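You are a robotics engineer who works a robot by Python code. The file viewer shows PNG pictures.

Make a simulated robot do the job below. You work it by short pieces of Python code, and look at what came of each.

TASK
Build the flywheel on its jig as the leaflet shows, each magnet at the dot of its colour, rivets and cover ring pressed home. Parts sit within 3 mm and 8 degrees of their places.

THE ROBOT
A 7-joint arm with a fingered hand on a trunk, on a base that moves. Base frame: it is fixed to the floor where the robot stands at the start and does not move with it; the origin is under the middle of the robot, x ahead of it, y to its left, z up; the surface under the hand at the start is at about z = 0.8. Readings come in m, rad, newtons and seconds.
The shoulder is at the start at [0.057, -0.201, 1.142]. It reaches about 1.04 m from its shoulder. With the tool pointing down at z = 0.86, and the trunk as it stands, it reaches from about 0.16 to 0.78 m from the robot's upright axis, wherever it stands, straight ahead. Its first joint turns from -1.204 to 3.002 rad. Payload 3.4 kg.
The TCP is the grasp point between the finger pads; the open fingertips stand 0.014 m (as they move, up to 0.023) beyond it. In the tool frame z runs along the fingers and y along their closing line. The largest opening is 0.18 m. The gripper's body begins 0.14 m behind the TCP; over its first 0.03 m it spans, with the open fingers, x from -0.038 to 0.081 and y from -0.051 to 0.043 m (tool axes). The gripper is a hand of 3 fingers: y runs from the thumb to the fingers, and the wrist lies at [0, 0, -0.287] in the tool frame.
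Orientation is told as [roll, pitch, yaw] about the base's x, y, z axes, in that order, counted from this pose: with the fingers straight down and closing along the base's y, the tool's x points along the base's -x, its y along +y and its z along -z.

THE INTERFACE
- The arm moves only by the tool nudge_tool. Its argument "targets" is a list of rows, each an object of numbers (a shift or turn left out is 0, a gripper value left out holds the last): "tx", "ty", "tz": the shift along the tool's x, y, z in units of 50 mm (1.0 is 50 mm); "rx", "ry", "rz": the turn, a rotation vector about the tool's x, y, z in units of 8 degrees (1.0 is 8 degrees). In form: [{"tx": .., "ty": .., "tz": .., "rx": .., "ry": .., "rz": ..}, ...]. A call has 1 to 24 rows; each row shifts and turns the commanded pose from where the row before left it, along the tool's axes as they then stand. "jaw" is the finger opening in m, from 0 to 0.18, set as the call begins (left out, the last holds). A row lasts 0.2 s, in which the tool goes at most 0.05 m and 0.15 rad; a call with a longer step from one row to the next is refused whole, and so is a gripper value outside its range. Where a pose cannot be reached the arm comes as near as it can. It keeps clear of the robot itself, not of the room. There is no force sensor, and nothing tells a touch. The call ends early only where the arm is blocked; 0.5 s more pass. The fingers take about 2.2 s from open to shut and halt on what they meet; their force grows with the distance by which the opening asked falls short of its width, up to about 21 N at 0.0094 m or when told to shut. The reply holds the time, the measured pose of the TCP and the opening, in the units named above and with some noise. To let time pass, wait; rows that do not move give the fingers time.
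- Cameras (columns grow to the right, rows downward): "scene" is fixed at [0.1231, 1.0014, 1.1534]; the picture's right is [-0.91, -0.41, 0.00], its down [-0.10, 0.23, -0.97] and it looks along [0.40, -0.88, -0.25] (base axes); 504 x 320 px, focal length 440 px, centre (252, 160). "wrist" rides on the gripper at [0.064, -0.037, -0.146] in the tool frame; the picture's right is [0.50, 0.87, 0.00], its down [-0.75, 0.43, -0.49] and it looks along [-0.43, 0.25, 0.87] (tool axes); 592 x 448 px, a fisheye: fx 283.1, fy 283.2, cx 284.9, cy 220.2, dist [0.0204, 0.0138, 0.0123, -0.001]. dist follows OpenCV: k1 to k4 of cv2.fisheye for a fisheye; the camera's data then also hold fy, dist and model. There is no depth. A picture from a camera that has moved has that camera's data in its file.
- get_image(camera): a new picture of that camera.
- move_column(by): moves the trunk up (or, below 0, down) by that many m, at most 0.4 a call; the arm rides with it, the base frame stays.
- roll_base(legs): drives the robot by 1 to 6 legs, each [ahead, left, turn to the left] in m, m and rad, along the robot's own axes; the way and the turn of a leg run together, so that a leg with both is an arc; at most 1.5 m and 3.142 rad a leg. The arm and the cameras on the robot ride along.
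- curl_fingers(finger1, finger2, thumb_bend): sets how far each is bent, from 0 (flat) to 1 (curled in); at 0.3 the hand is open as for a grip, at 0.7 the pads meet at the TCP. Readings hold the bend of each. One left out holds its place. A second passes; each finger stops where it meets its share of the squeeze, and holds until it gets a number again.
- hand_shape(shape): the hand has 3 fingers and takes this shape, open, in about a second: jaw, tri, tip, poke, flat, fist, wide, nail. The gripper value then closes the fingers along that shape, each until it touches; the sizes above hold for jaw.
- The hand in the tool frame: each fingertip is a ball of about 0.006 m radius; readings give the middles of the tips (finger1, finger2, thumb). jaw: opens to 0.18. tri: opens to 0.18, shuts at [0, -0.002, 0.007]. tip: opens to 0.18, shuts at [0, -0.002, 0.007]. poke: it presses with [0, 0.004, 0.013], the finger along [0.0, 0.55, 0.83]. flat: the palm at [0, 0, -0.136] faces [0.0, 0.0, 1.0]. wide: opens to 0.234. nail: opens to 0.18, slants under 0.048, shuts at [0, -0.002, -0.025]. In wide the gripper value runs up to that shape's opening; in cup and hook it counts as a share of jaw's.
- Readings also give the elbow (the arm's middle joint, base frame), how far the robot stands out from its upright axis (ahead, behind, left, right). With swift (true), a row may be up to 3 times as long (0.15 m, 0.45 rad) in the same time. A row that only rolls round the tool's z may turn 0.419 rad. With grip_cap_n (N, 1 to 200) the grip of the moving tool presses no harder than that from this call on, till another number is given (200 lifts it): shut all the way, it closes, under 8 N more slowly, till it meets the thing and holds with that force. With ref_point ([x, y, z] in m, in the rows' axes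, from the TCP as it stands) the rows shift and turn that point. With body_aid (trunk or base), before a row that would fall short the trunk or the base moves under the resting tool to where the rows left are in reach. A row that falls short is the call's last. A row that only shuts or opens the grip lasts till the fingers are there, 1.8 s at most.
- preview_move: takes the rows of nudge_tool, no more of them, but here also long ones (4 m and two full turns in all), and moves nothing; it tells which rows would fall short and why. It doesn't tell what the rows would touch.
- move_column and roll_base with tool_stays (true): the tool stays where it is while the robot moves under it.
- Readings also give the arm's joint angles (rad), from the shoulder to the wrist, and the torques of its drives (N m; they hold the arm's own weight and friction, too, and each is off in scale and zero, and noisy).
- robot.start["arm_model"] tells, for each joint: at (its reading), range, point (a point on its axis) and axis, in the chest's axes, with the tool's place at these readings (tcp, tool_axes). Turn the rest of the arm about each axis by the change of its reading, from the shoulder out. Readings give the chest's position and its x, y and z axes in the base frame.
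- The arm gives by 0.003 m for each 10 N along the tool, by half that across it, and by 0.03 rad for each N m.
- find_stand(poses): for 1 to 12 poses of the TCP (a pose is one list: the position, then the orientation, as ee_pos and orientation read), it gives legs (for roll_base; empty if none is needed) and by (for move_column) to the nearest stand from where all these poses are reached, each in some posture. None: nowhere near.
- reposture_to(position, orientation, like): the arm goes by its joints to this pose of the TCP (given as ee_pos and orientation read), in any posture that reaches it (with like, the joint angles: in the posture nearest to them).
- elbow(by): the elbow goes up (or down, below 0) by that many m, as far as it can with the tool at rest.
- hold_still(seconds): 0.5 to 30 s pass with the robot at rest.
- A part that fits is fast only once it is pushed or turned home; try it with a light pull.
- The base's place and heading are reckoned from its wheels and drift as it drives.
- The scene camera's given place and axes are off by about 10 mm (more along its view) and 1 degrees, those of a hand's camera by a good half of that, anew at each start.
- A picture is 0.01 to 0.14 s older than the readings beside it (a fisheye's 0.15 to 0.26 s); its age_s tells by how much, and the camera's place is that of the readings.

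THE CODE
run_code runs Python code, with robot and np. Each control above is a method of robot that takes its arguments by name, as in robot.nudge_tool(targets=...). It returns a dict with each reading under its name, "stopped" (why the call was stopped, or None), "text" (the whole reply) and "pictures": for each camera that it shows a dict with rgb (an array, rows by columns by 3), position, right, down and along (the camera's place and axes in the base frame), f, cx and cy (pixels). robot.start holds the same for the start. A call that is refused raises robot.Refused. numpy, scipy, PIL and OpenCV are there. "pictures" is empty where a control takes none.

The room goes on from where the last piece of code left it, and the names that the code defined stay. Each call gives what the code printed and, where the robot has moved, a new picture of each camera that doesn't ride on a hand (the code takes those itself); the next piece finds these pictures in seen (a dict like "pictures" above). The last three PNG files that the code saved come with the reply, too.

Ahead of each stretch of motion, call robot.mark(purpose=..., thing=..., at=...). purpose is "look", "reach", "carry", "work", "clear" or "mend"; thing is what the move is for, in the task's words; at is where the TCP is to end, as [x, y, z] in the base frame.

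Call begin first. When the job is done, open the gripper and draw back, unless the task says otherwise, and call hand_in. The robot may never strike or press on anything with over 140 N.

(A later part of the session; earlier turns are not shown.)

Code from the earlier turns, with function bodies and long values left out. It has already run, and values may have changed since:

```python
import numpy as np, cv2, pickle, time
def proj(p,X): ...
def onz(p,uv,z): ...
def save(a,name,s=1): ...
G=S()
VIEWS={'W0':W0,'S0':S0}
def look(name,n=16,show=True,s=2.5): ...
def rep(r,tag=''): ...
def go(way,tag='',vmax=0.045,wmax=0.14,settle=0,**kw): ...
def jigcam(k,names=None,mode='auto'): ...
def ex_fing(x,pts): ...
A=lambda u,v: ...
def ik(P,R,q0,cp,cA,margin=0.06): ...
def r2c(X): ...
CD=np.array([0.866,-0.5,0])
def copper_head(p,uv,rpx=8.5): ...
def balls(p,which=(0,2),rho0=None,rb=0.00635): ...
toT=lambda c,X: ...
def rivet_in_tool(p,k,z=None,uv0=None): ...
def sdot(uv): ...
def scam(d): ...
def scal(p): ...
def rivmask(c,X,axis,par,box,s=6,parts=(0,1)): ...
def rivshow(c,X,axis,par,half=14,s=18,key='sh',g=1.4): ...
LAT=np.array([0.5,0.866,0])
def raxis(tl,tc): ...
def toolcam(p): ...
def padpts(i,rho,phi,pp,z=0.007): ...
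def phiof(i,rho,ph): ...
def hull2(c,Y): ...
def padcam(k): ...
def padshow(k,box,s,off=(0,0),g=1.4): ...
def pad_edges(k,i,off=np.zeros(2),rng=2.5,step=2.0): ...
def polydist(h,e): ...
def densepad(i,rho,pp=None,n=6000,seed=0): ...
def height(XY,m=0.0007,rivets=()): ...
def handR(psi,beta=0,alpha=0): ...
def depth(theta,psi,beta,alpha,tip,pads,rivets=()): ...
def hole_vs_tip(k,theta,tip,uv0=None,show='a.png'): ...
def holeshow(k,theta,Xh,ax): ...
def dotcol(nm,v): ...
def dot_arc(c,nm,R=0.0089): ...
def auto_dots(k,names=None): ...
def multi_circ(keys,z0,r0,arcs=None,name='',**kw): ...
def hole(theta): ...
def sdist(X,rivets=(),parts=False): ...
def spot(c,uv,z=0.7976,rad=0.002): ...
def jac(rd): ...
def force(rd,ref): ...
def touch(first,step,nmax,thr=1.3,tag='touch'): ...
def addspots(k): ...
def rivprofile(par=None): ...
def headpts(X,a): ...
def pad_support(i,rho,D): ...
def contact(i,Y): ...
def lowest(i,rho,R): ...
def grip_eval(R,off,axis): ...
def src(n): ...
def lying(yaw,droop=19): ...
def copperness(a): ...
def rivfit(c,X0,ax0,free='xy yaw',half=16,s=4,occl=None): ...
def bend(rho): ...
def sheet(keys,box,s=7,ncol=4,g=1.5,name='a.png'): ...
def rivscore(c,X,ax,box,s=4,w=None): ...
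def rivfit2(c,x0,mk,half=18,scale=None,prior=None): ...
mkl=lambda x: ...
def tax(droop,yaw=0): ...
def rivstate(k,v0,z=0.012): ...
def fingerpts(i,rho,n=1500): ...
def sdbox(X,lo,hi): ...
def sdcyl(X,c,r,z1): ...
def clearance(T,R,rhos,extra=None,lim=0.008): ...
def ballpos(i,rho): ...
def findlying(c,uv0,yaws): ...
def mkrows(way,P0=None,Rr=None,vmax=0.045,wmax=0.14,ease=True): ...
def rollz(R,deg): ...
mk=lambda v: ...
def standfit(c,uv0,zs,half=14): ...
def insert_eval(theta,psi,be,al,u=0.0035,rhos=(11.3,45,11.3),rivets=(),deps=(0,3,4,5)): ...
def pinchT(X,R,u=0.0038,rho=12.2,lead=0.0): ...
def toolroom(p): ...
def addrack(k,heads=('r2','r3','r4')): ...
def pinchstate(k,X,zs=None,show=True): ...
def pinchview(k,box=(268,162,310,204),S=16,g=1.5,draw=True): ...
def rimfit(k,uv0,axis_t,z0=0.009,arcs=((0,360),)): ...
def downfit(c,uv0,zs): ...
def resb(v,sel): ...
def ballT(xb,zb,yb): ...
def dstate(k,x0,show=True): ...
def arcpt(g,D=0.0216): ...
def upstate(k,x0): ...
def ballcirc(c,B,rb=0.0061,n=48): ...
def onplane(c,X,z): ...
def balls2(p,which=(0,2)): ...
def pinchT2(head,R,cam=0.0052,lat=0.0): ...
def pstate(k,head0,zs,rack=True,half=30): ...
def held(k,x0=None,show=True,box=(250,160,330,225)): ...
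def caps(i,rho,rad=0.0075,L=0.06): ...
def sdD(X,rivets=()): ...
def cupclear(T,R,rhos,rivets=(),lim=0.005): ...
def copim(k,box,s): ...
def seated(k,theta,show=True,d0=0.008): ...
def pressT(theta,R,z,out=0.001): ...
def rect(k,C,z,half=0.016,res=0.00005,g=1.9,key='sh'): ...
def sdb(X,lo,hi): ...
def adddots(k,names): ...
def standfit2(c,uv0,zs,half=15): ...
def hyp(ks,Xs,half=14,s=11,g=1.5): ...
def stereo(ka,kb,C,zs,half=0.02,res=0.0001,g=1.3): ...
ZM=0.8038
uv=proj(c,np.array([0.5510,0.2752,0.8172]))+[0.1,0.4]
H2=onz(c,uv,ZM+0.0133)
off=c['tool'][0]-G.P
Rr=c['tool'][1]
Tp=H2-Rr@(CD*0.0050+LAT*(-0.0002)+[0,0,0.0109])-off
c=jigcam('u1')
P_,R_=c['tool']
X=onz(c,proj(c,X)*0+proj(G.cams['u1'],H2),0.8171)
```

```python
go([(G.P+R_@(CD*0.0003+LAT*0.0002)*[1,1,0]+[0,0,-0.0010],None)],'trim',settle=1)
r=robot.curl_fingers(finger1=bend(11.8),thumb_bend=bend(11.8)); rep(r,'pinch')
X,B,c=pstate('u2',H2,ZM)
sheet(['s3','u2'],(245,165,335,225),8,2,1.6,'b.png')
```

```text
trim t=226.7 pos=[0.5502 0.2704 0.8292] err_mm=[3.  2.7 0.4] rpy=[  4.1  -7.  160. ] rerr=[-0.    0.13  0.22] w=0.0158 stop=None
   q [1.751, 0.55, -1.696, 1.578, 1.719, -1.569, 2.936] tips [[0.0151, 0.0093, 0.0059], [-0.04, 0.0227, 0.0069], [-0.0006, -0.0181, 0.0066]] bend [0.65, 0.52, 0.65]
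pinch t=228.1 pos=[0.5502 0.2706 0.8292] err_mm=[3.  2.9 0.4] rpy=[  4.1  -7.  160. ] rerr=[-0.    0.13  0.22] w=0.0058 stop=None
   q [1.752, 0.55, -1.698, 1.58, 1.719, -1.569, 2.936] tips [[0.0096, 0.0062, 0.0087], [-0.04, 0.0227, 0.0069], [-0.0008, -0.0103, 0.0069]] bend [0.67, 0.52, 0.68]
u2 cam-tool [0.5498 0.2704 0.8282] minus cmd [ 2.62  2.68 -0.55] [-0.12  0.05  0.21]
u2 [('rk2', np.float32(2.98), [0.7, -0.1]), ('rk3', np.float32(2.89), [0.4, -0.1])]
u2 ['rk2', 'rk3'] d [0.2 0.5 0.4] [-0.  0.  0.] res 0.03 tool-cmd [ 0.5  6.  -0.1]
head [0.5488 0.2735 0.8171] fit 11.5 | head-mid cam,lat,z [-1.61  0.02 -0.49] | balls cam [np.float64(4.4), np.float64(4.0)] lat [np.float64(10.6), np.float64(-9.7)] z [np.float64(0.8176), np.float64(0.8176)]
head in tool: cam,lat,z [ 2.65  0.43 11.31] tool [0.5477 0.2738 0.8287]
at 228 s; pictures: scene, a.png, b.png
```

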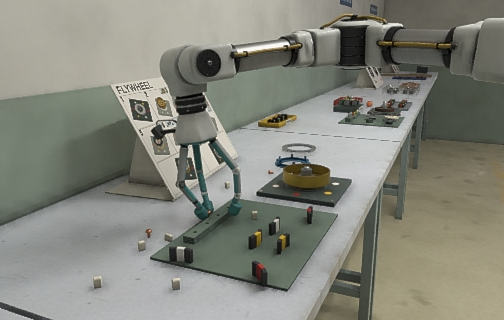

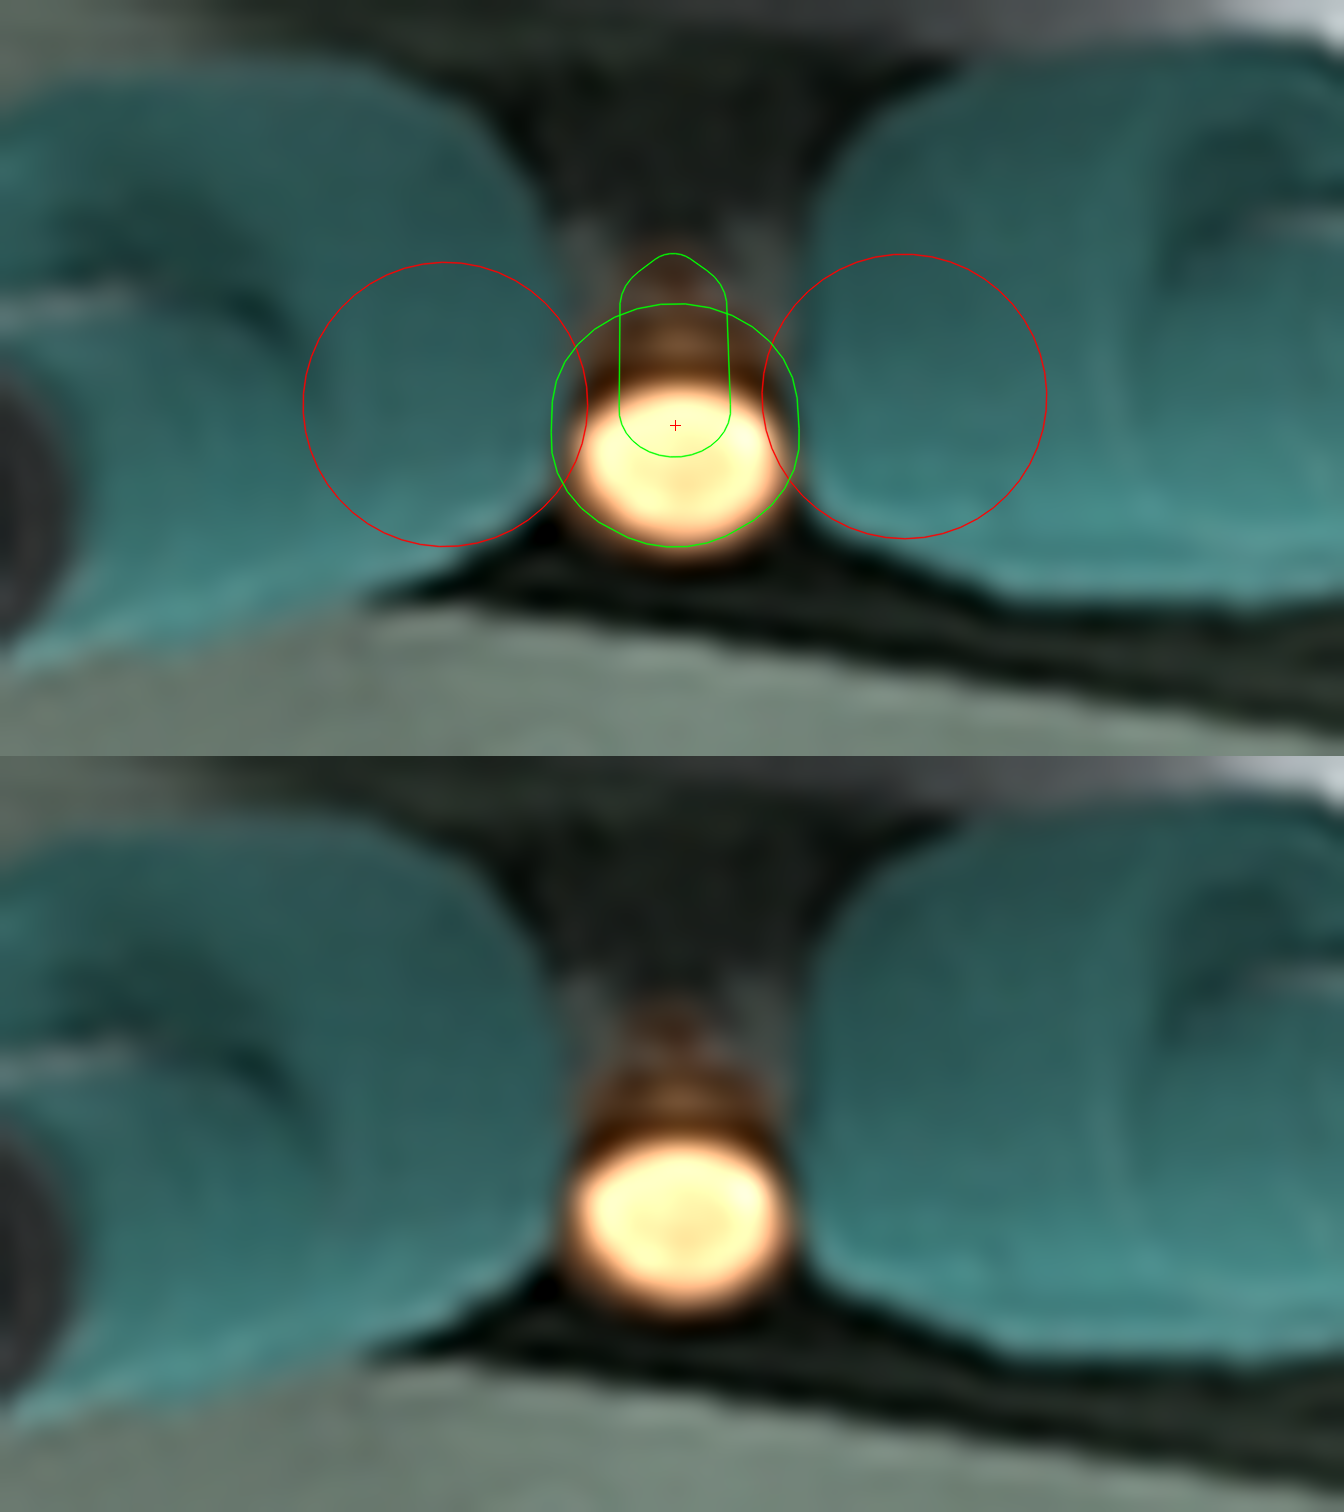

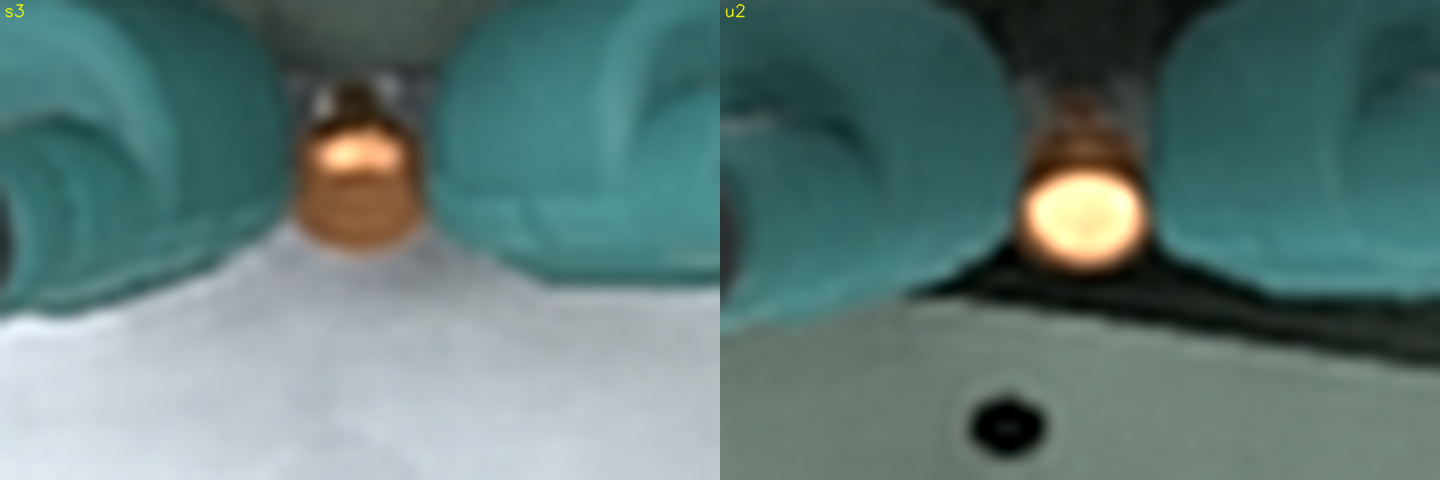

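```python
H=hole(45)
robot.mark(purpose='carry',thing='rivet',at=(H+[0,0,0.02]).tolist())
go([(G.P+[0.002,-0.001,0.012],None,0.005)],'lift',settle=2)
p=look('u3',show=False); v,Xh,axh=held('u3')
sheet(['u2','u3','s4'],(255,165,325,225),7,3,1.6,'b.png')
```

```text
lift t=229.2 pos=[0.5515 0.2694 0.8408] err_mm=[2.3 2.7 0. ] rpy=[  4.1  -7.  160. ] rerr=[-0.    0.13  0.22] w=0.0053 stop=None
   q [1.765, 0.548, -1.688, 1.571, 1.73, -1.587, 2.932] tips [[0.0098, 0.0056, 0.0076], [-0.04, 0.0227, 0.0069], [0.0002, -0.0119, 0.0069]] bend [0.67, 0.52, 0.68]
u3 cam-tool [0.5515 0.2697 0.8405] minus cmd [ 2.32  2.98 -0.3 ] [-0.09  0.09  0.13]
u3 head cam,lat [2.06 0.51] tip leans to cam,lat (deg) [ 7.3 -3. ] fit 9.2
at 229 s; pictures: scene, a.png, b.png
```

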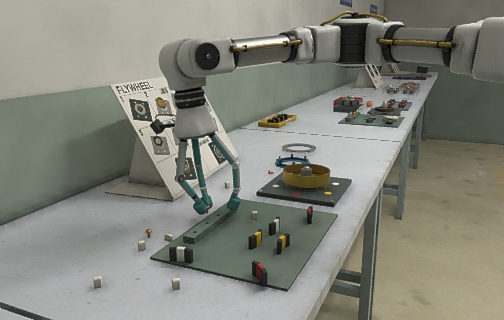

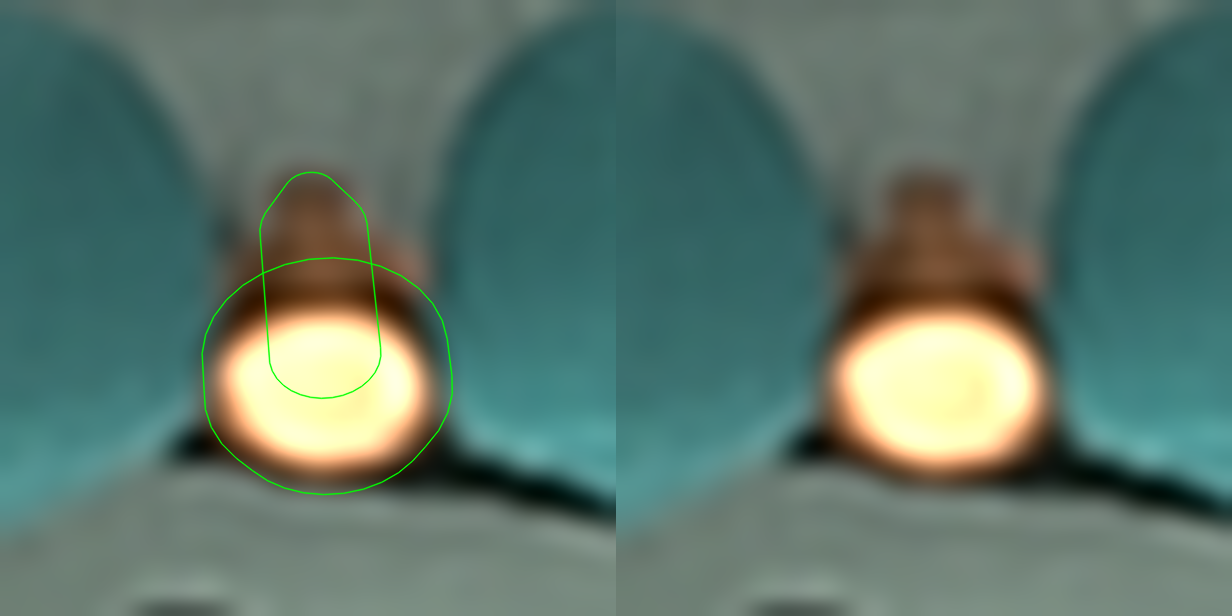

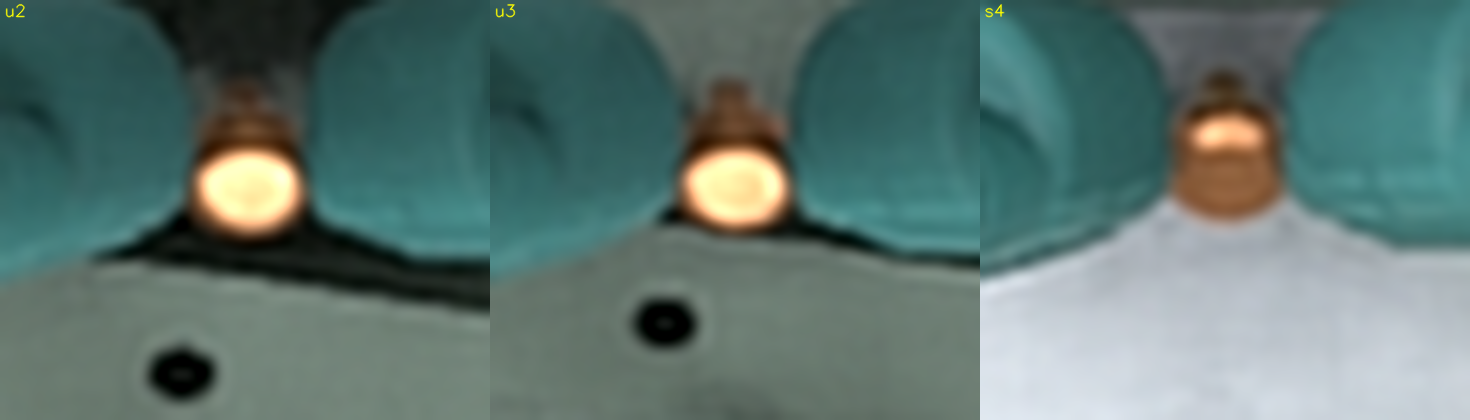

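```python
OFF=np.array([0.0002,0.0058,-0.0002])
Ri=handR(-180,3,-8); Ti=H-Ri@(Xh-axh*0.0137)-OFF
print(cupclear(Ti+OFF-[0,0,0.005],Ri,(12.5,46,12.5),(135,)))
go([(np.r_[G.P[:2]+[-0.010,-0.025],0.872],handR(-198,0,-8),0.03),(np.r_[G.P[:2]+[-0.045,-0.11],0.897],handR(-192,1,-8),0.04),(np.r_[Ti[:2]+[0.002,0.004],0.897],Ri,0.04),(Ti+[0,0,0.028],Ri,0.02),(Ti+[0,0,0.010],Ri,0.01)],'over hole',settle=3)
p=look('u4'); c=jigcam('u4'); v5,Xh5,ax5=held('u4',v,show=False); d=holeshow('u4',45,Xh,axh)
sheet(['u3','u4'],(265,160,315,215),12,2,1.8,'b.png')
```

```text
[{'wall': 2.2, 'flange': 2.6, 'boss': 2.3, 'pin': 2.4}, {}, {'wall': 1.0, 'flange': 1.5}]
over hole t=232.3 pos=[0.4417 0.0081 0.8634] err_mm=[3.8 1.6 0.5] rpy=[  6.9  -5.6 180. ] rerr=[-0.26  0.14  0.3 ] w=0.0053 stop=None
   q [1.829, 1.18, -1.716, 1.988, 1.592, -1.688, 2.37] tips [[0.0098, 0.0056, 0.0076], [-0.04, 0.0227, 0.0069], [0.0002, -0.0119, 0.0069]] bend [0.67, 0.52, 0.68]
u4 cam-tool [0.4403 0.0072 0.8613] minus cmd [ 2.4   0.73 -1.61] [-0.21  0.06  0.08]
u4 ['Yf', 'Wf', 'Rl'] d [0.6 0.9 1.2] [-0.   -0.    0.07] res 0.08 tool-cmd [ 0.7  4.5 -0.4]
u4 head cam,lat [ 2.75 -0.24] tip leans to cam,lat (deg) [10.9  8.2] fit 27.7
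hole-tip mm [-0.5   1.38 -9.79] head px [-0.23 -2.14]
at 232 s; pictures: scene, u4.png, a.png, b.png
```

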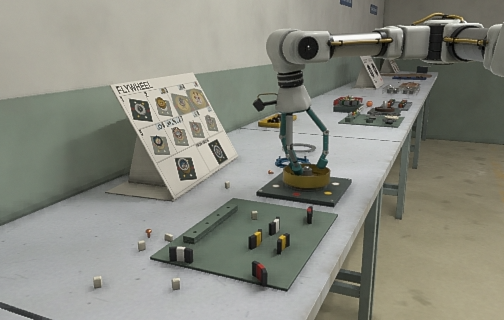

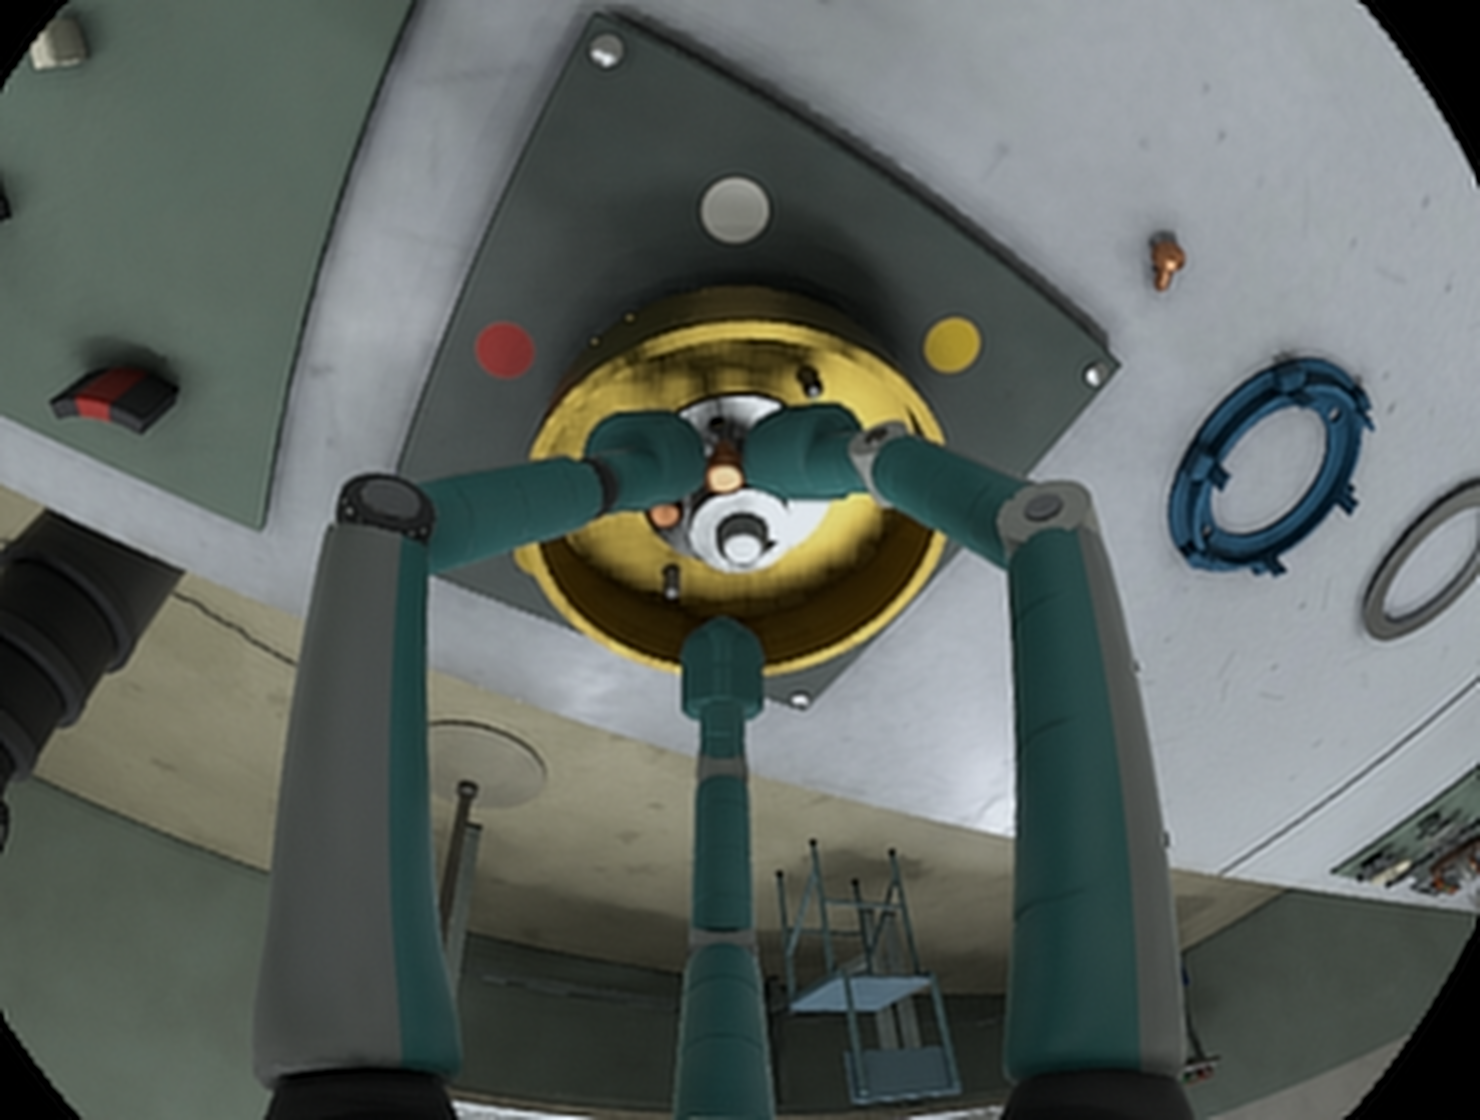

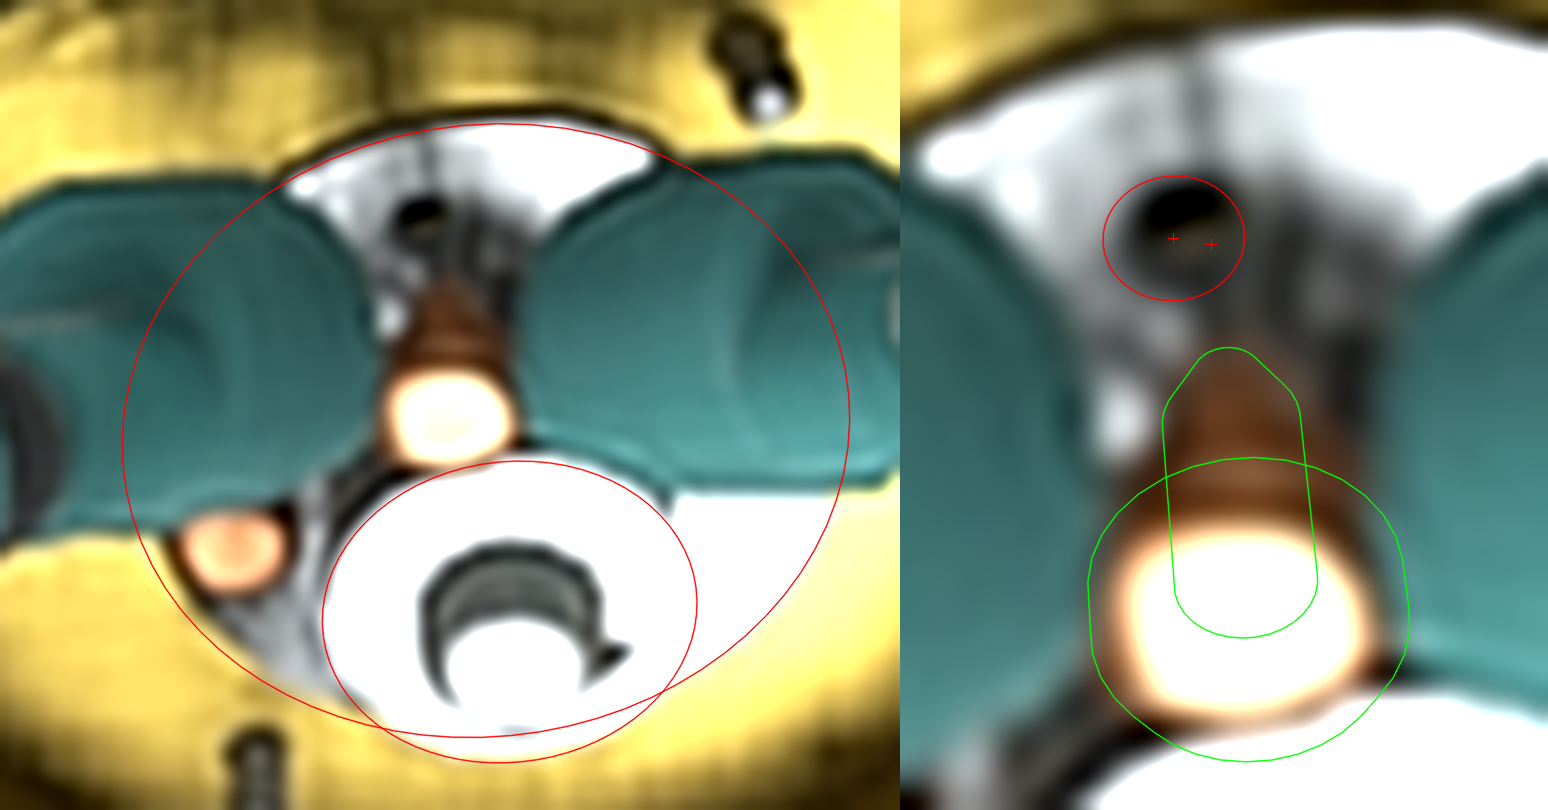

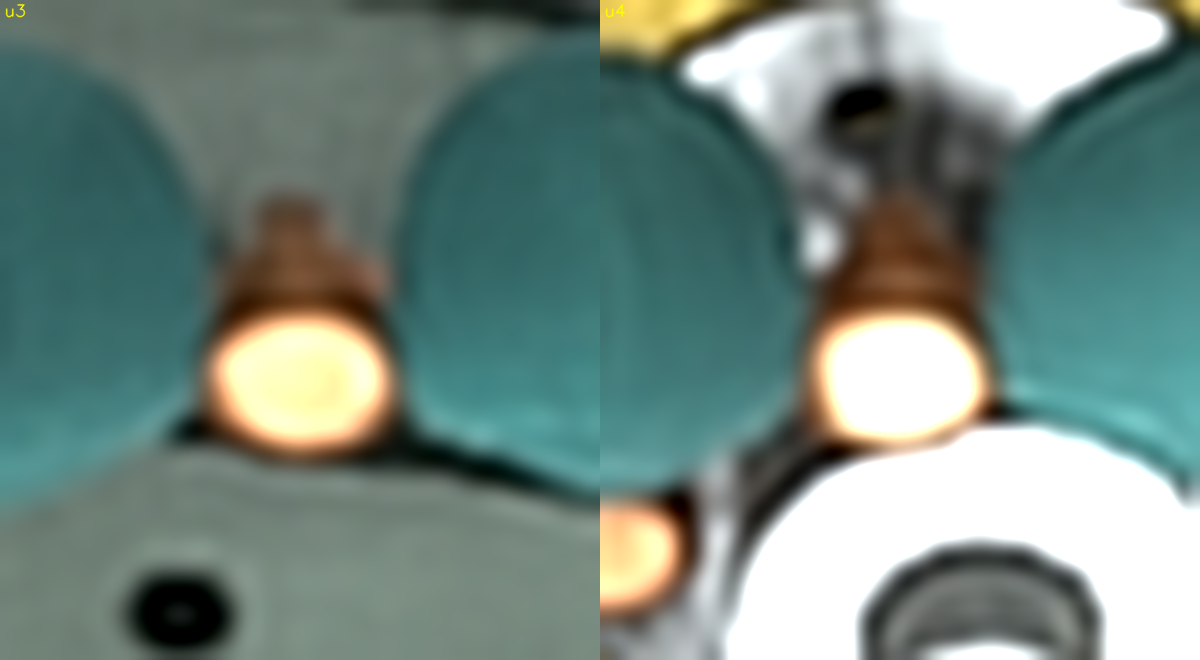

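```python
Xh=0.8*Xh+0.2*Xh5; axh=0.8*axh+0.2*ax5; axh/=np.linalg.norm(axh)
P_,R_=G.cams['u4']['tool']; d=H-(P_+R_@(Xh-axh*0.0137))-R_@LAT*(-0.0003)*[1,1,0]; print(np.round(d*1e3,2))
go([(G.P+d*[1,1,0.5],None),(G.P+d+[0,0,0.0017],None)],'near hole',settle=3); ref=G.last
p=look('u5',show=False); c=jigcam('u5'); d=holeshow('u5',45,Xh,axh)
```

```text
[-0.74  1.17 -9.79]
near hole t=233.4 pos=[0.4409 0.0099 0.8547] err_mm=[ 3.7  2.2 -0.1] rpy=[  6.6  -5.1 179.9] rerr=[-0.03 -0.32  0.22] w=0.0053 stop=None
   q [1.813, 1.185, -1.717, 1.995, 1.578, -1.669, 2.375] tips [[0.0098, 0.0056, 0.0076], [-0.04, 0.0227, 0.0069], [0.0002, -0.0119, 0.0069]] bend [0.67, 0.52, 0.68]
u5 cam-tool [0.4402 0.0093 0.855 ] minus cmd [3.01 1.57 0.2 ] [-0.02 -0.24  0.25]
u5 ['Yf', 'Wf', 'Rl'] d [ 0.1  0.6 -0.6] [-0.02 -0.01 -0.03] res 0.08 tool-cmd [ 0.8  5.1 -0.4]
hole-tip mm [-0.37 -0.37 -1.73] head px [-0.17  1.1 ]
at 233 s; pictures: scene, a.png, b.png
```

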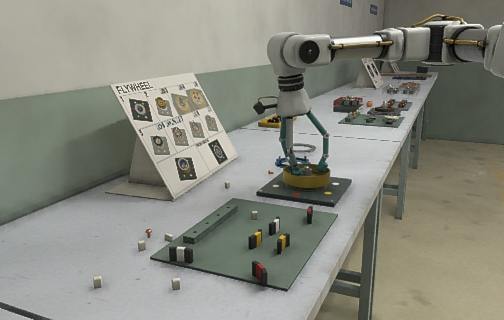

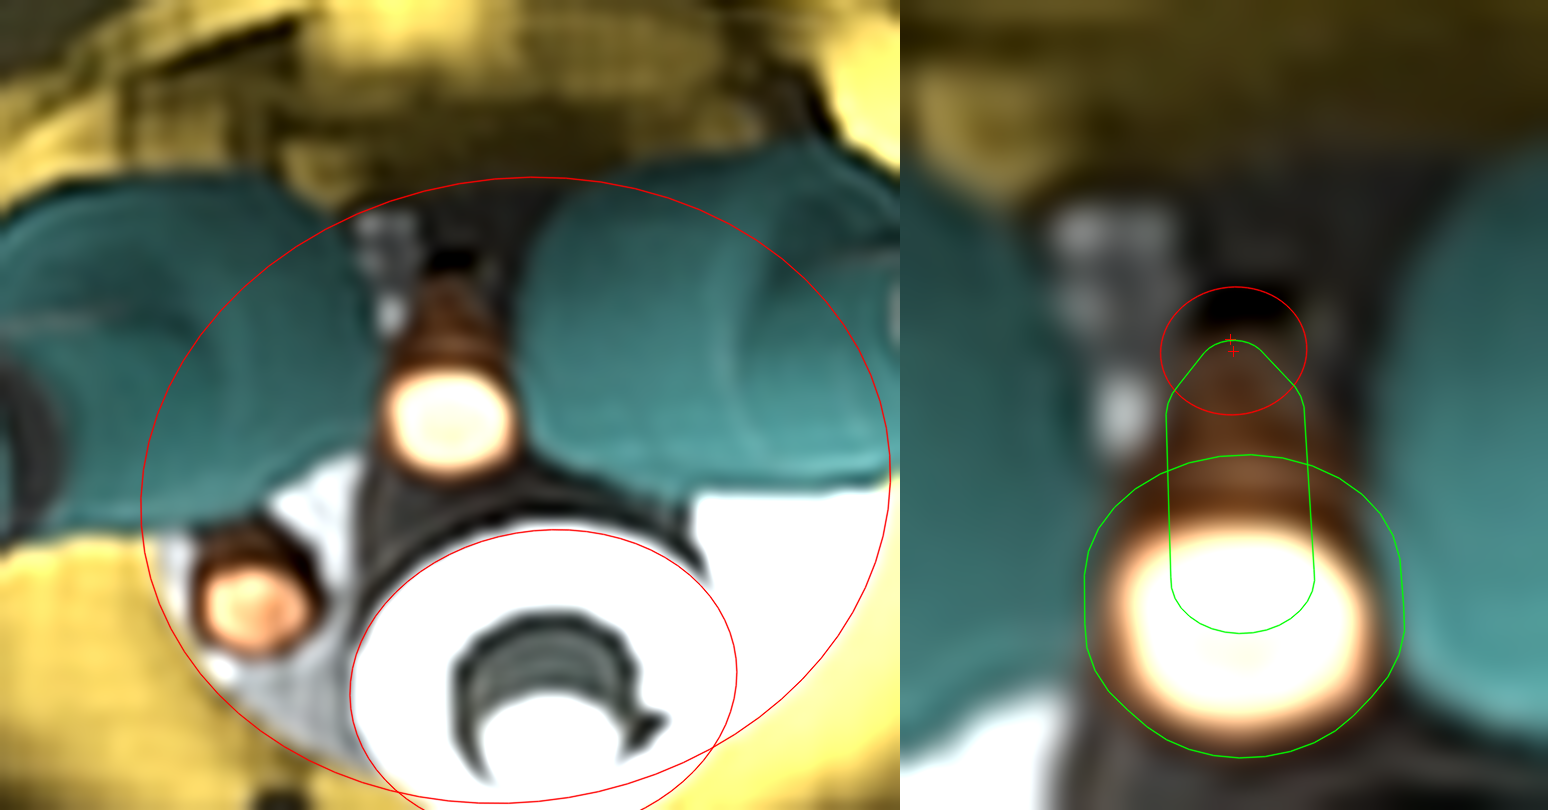

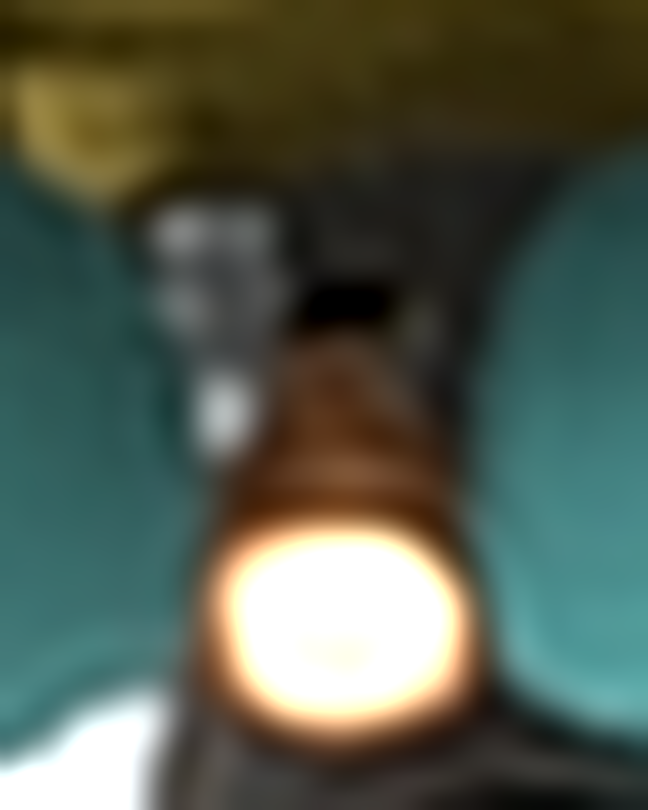

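```python
R_=G.cams['u5']['tool'][1]; cdw=R_@CD*[1,1,0]; law=R_@LAT*[1,1,0]; P0=G.P.copy()
go([(P0+law*0.0004+[0,0,-0.0015],None),(P0+law*0.0004+cdw*0.0003+[0,0,-0.0047],None,0.0017)],'enter',settle=2); print(force(G.last,ref))
p=look('u6',show=False); c=jigcam('u6'); d=holeshow('u6',45,Xh,axh)
sheet(['u5','u6'],(260,158,320,215),11,2,1.8,'b.png')
```

```text
enter t=234.5 pos=[0.4404 0.0105 0.8508] err_mm=[2.7 3.  0.7] rpy=[  6.6  -5.2 179.9] rerr=[ 0.03 -0.2   0.16] w=0.0053 stop=None
   q [1.805, 1.185, -1.721, 1.997, 1.569, -1.66, 2.375] tips [[0.0098, 0.0056, 0.0076], [-0.04, 0.0227, 0.0069], [0.0002, -0.0119, 0.0069]] bend [0.67, 0.52, 0.68]
[ 0.3 -0.2  0.7]
u6 cam-tool [0.4379 0.0105 0.8505] minus cmd [0.2  3.04 0.36] [-0.07 -0.16  0.19]
u6 ['Yf', 'Wf', 'Rl'] d [ 3.1 -0.6 -0.4] [-0.01 -0.01  0.  ] res 0.03 tool-cmd [1.  5.3 0. ]
hole-tip mm [-0.93 -0.38  2.58] head px [-0.15  1.13]
at 235 s; pictures: scene, a.png, b.png
```

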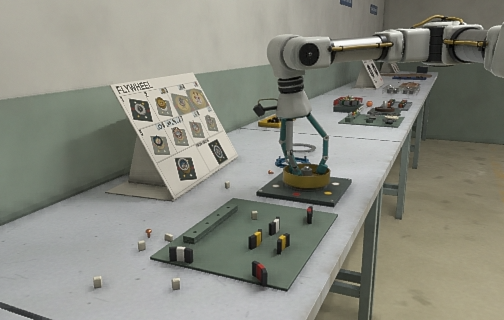

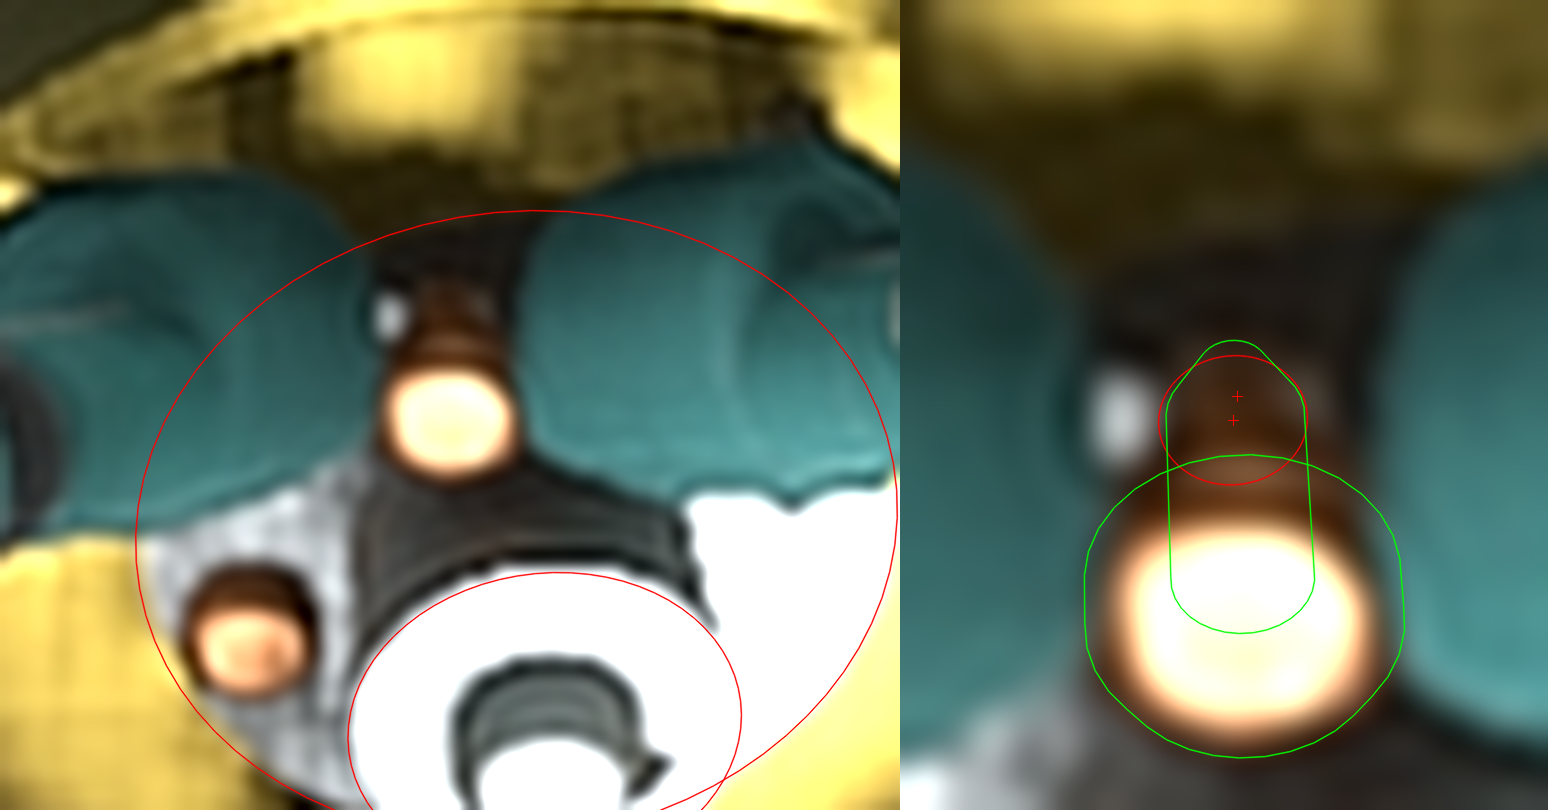

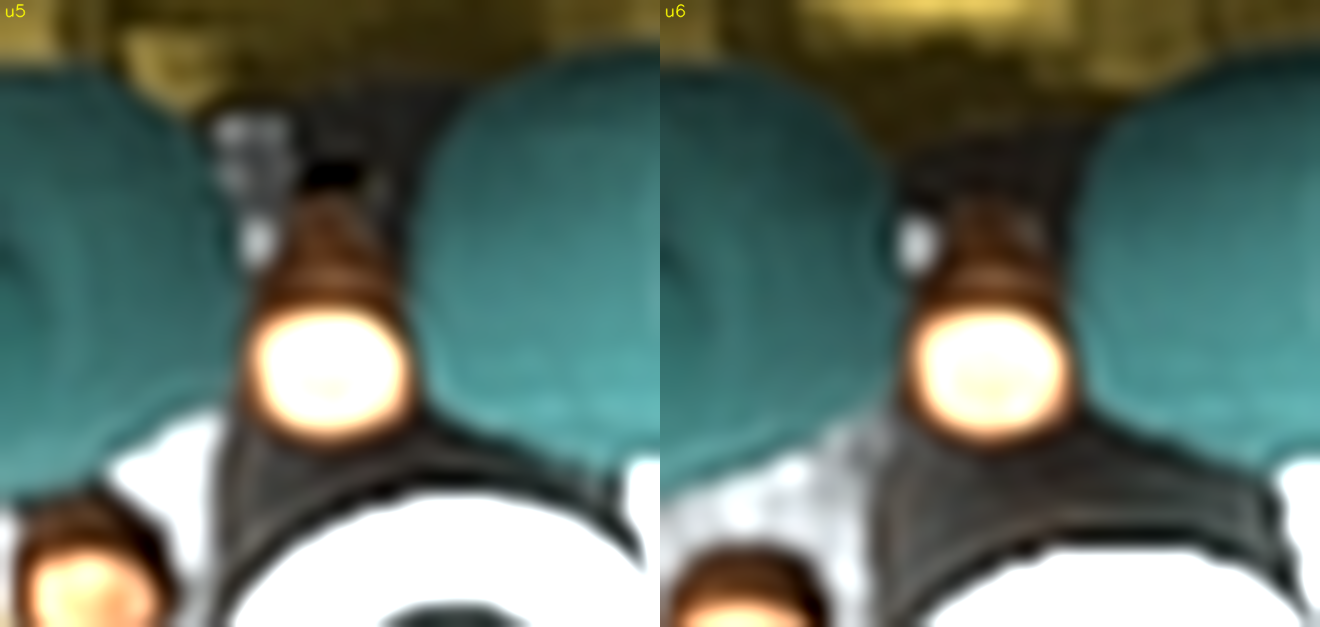

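```python
go([(G.P+cdw*0.0004+[0,0,-0.003],None,0.0015)],'deeper',settle=2); print(force(G.last,ref))
p=look('u7',show=False); c=jigcam('u7'); d=holeshow('u7',45,Xh,axh)
sheet(['u6','u7'],(260,158,320,215),11,2,1.8,'b.png')
```

```text
deeper t=235.6 pos=[0.4423 0.0093 0.8486] err_mm=[4.3 1.6 1.5] rpy=[  6.6  -5.2 179.9] rerr=[ 0.03 -0.2   0.16] w=0.0053 stop=None
   q [1.799, 1.182, -1.721, 1.991, 1.566, -1.655, 2.374] tips [[0.0098, 0.0056, 0.0076], [-0.04, 0.0227, 0.0069], [0.0002, -0.0119, 0.0069]] bend [0.67, 0.52, 0.68]
[-0.   0.1  0.3]
u7 cam-tool [0.4407 0.0092 0.8466] minus cmd [ 2.74  1.53 -0.51] [ 0.04 -0.2   0.17]
u7 ['Yf', 'Wf', 'Rl'] d [1.3 0.7 0.5] [-0.01 -0.01  0.02] res 0.06 tool-cmd [ 1.7  5.1 -0. ]
hole-tip mm [-2.06 -0.48  5.6 ] head px [-0.01 -1.23]
at 236 s; pictures: scene, a.png, b.png
```

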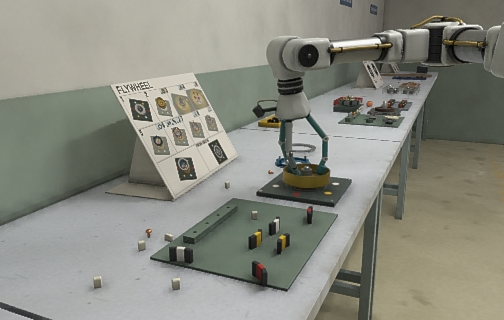

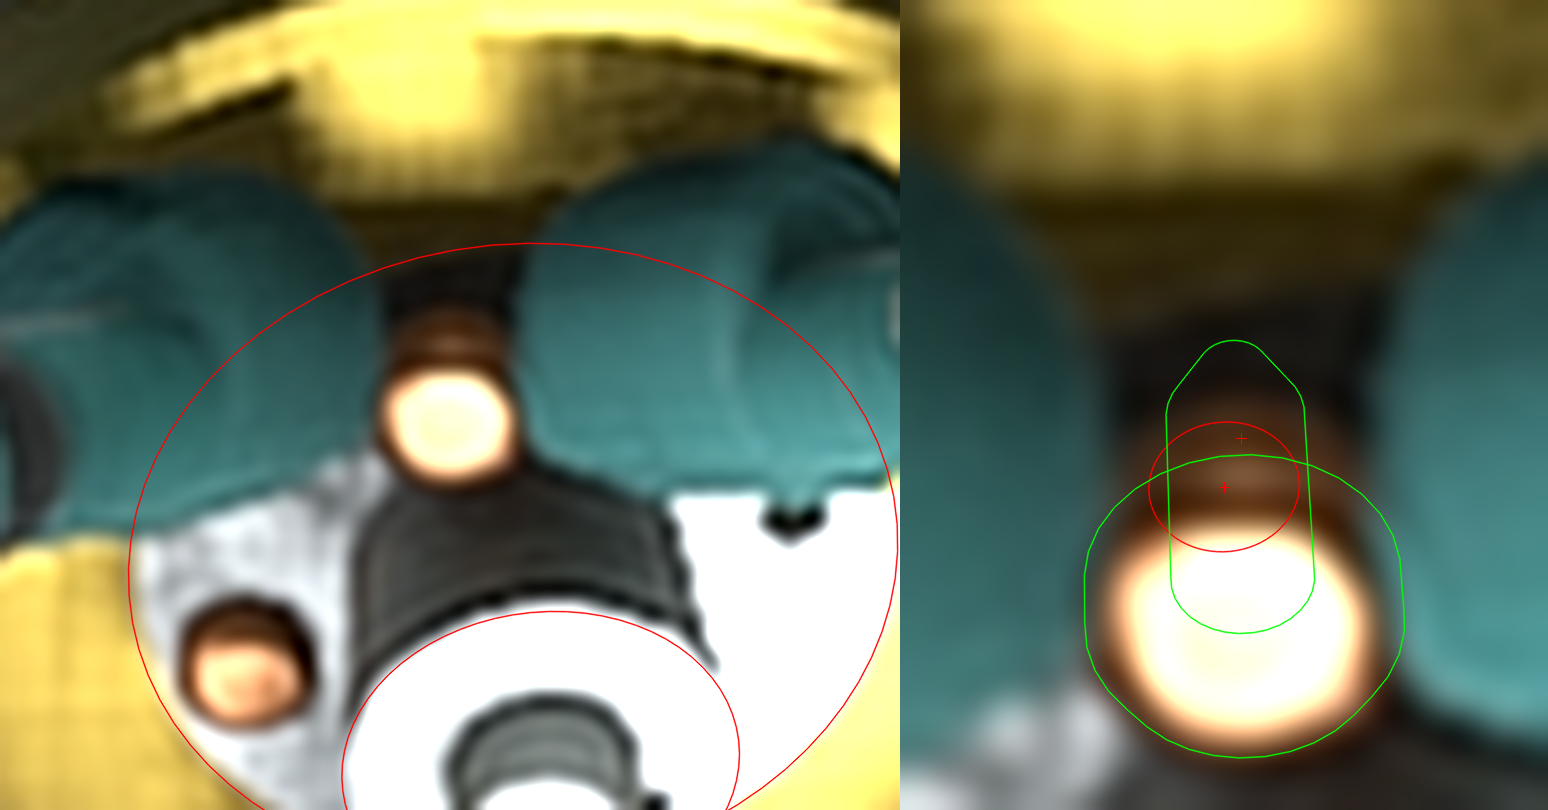

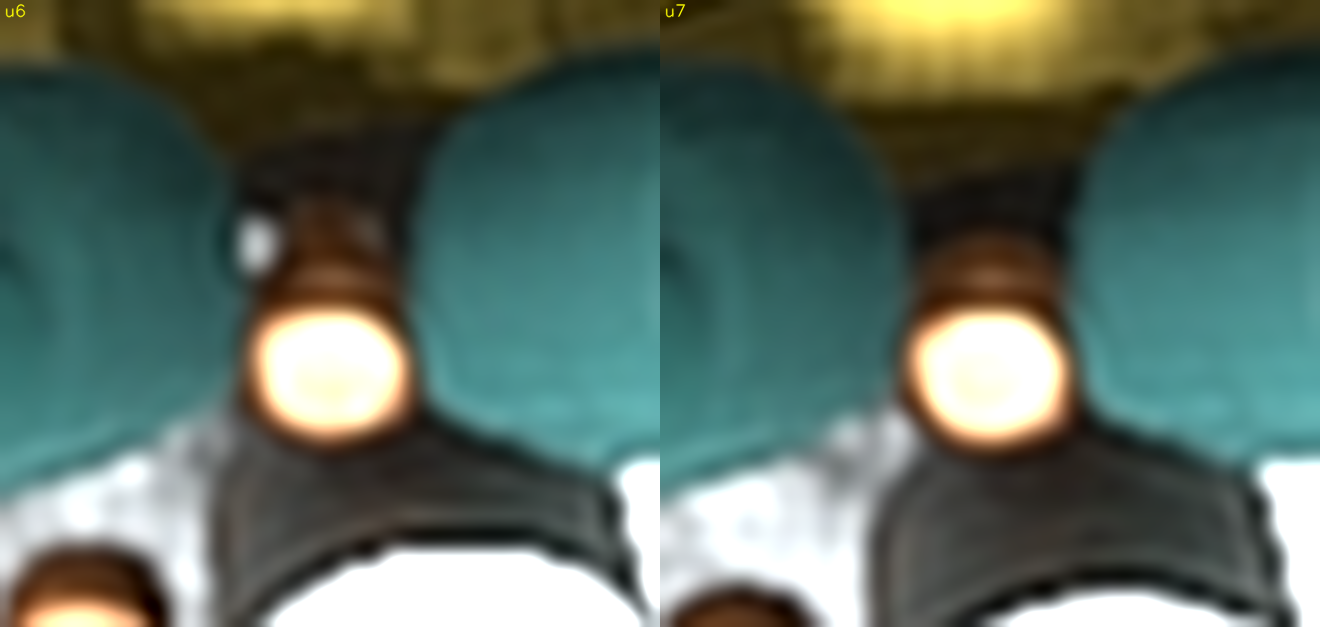

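```python
r=robot.curl_fingers(finger1=bend(15),thumb_bend=bend(15)); rep(r,'let go'); print(force(G.last,ref))
p=look('u8',show=False); c=jigcam('u8'); seated('u8',45); sheet(['u7','u8'],(235,150,335,235),7,2,1.4,'b.png')
```

```text
let go t=236.5 pos=[0.4423 0.0093 0.8486] err_mm=[4.3 1.6 1.5] rpy=[  6.6  -5.2 179.9] rerr=[ 0.03 -0.2   0.16] w=0.011 stop=None
   q [1.799, 1.182, -1.721, 1.991, 1.566, -1.655, 2.374] tips [[0.0134, 0.0072, 0.0079], [-0.04, 0.0227, 0.0069], [0.0, -0.0151, 0.0069]] bend [0.66, 0.52, 0.67]
[ 0.2  0.3 -0.1]
u8 cam-tool [0.4408 0.0092 0.8466] minus cmd [ 2.75  1.53 -0.51] [ 0.05 -0.21  0.17]
u8 ['Yf', 'Wf', 'Rl'] d [1.3 0.7 0.2] [-0.02 -0.01  0.03] res 0.07 tool-cmd [ 1.7  5.1 -0.3]
depth 10.7 sideways -0.8 fit 17.0
at 237 s; pictures: scene, a.png, b.png
```

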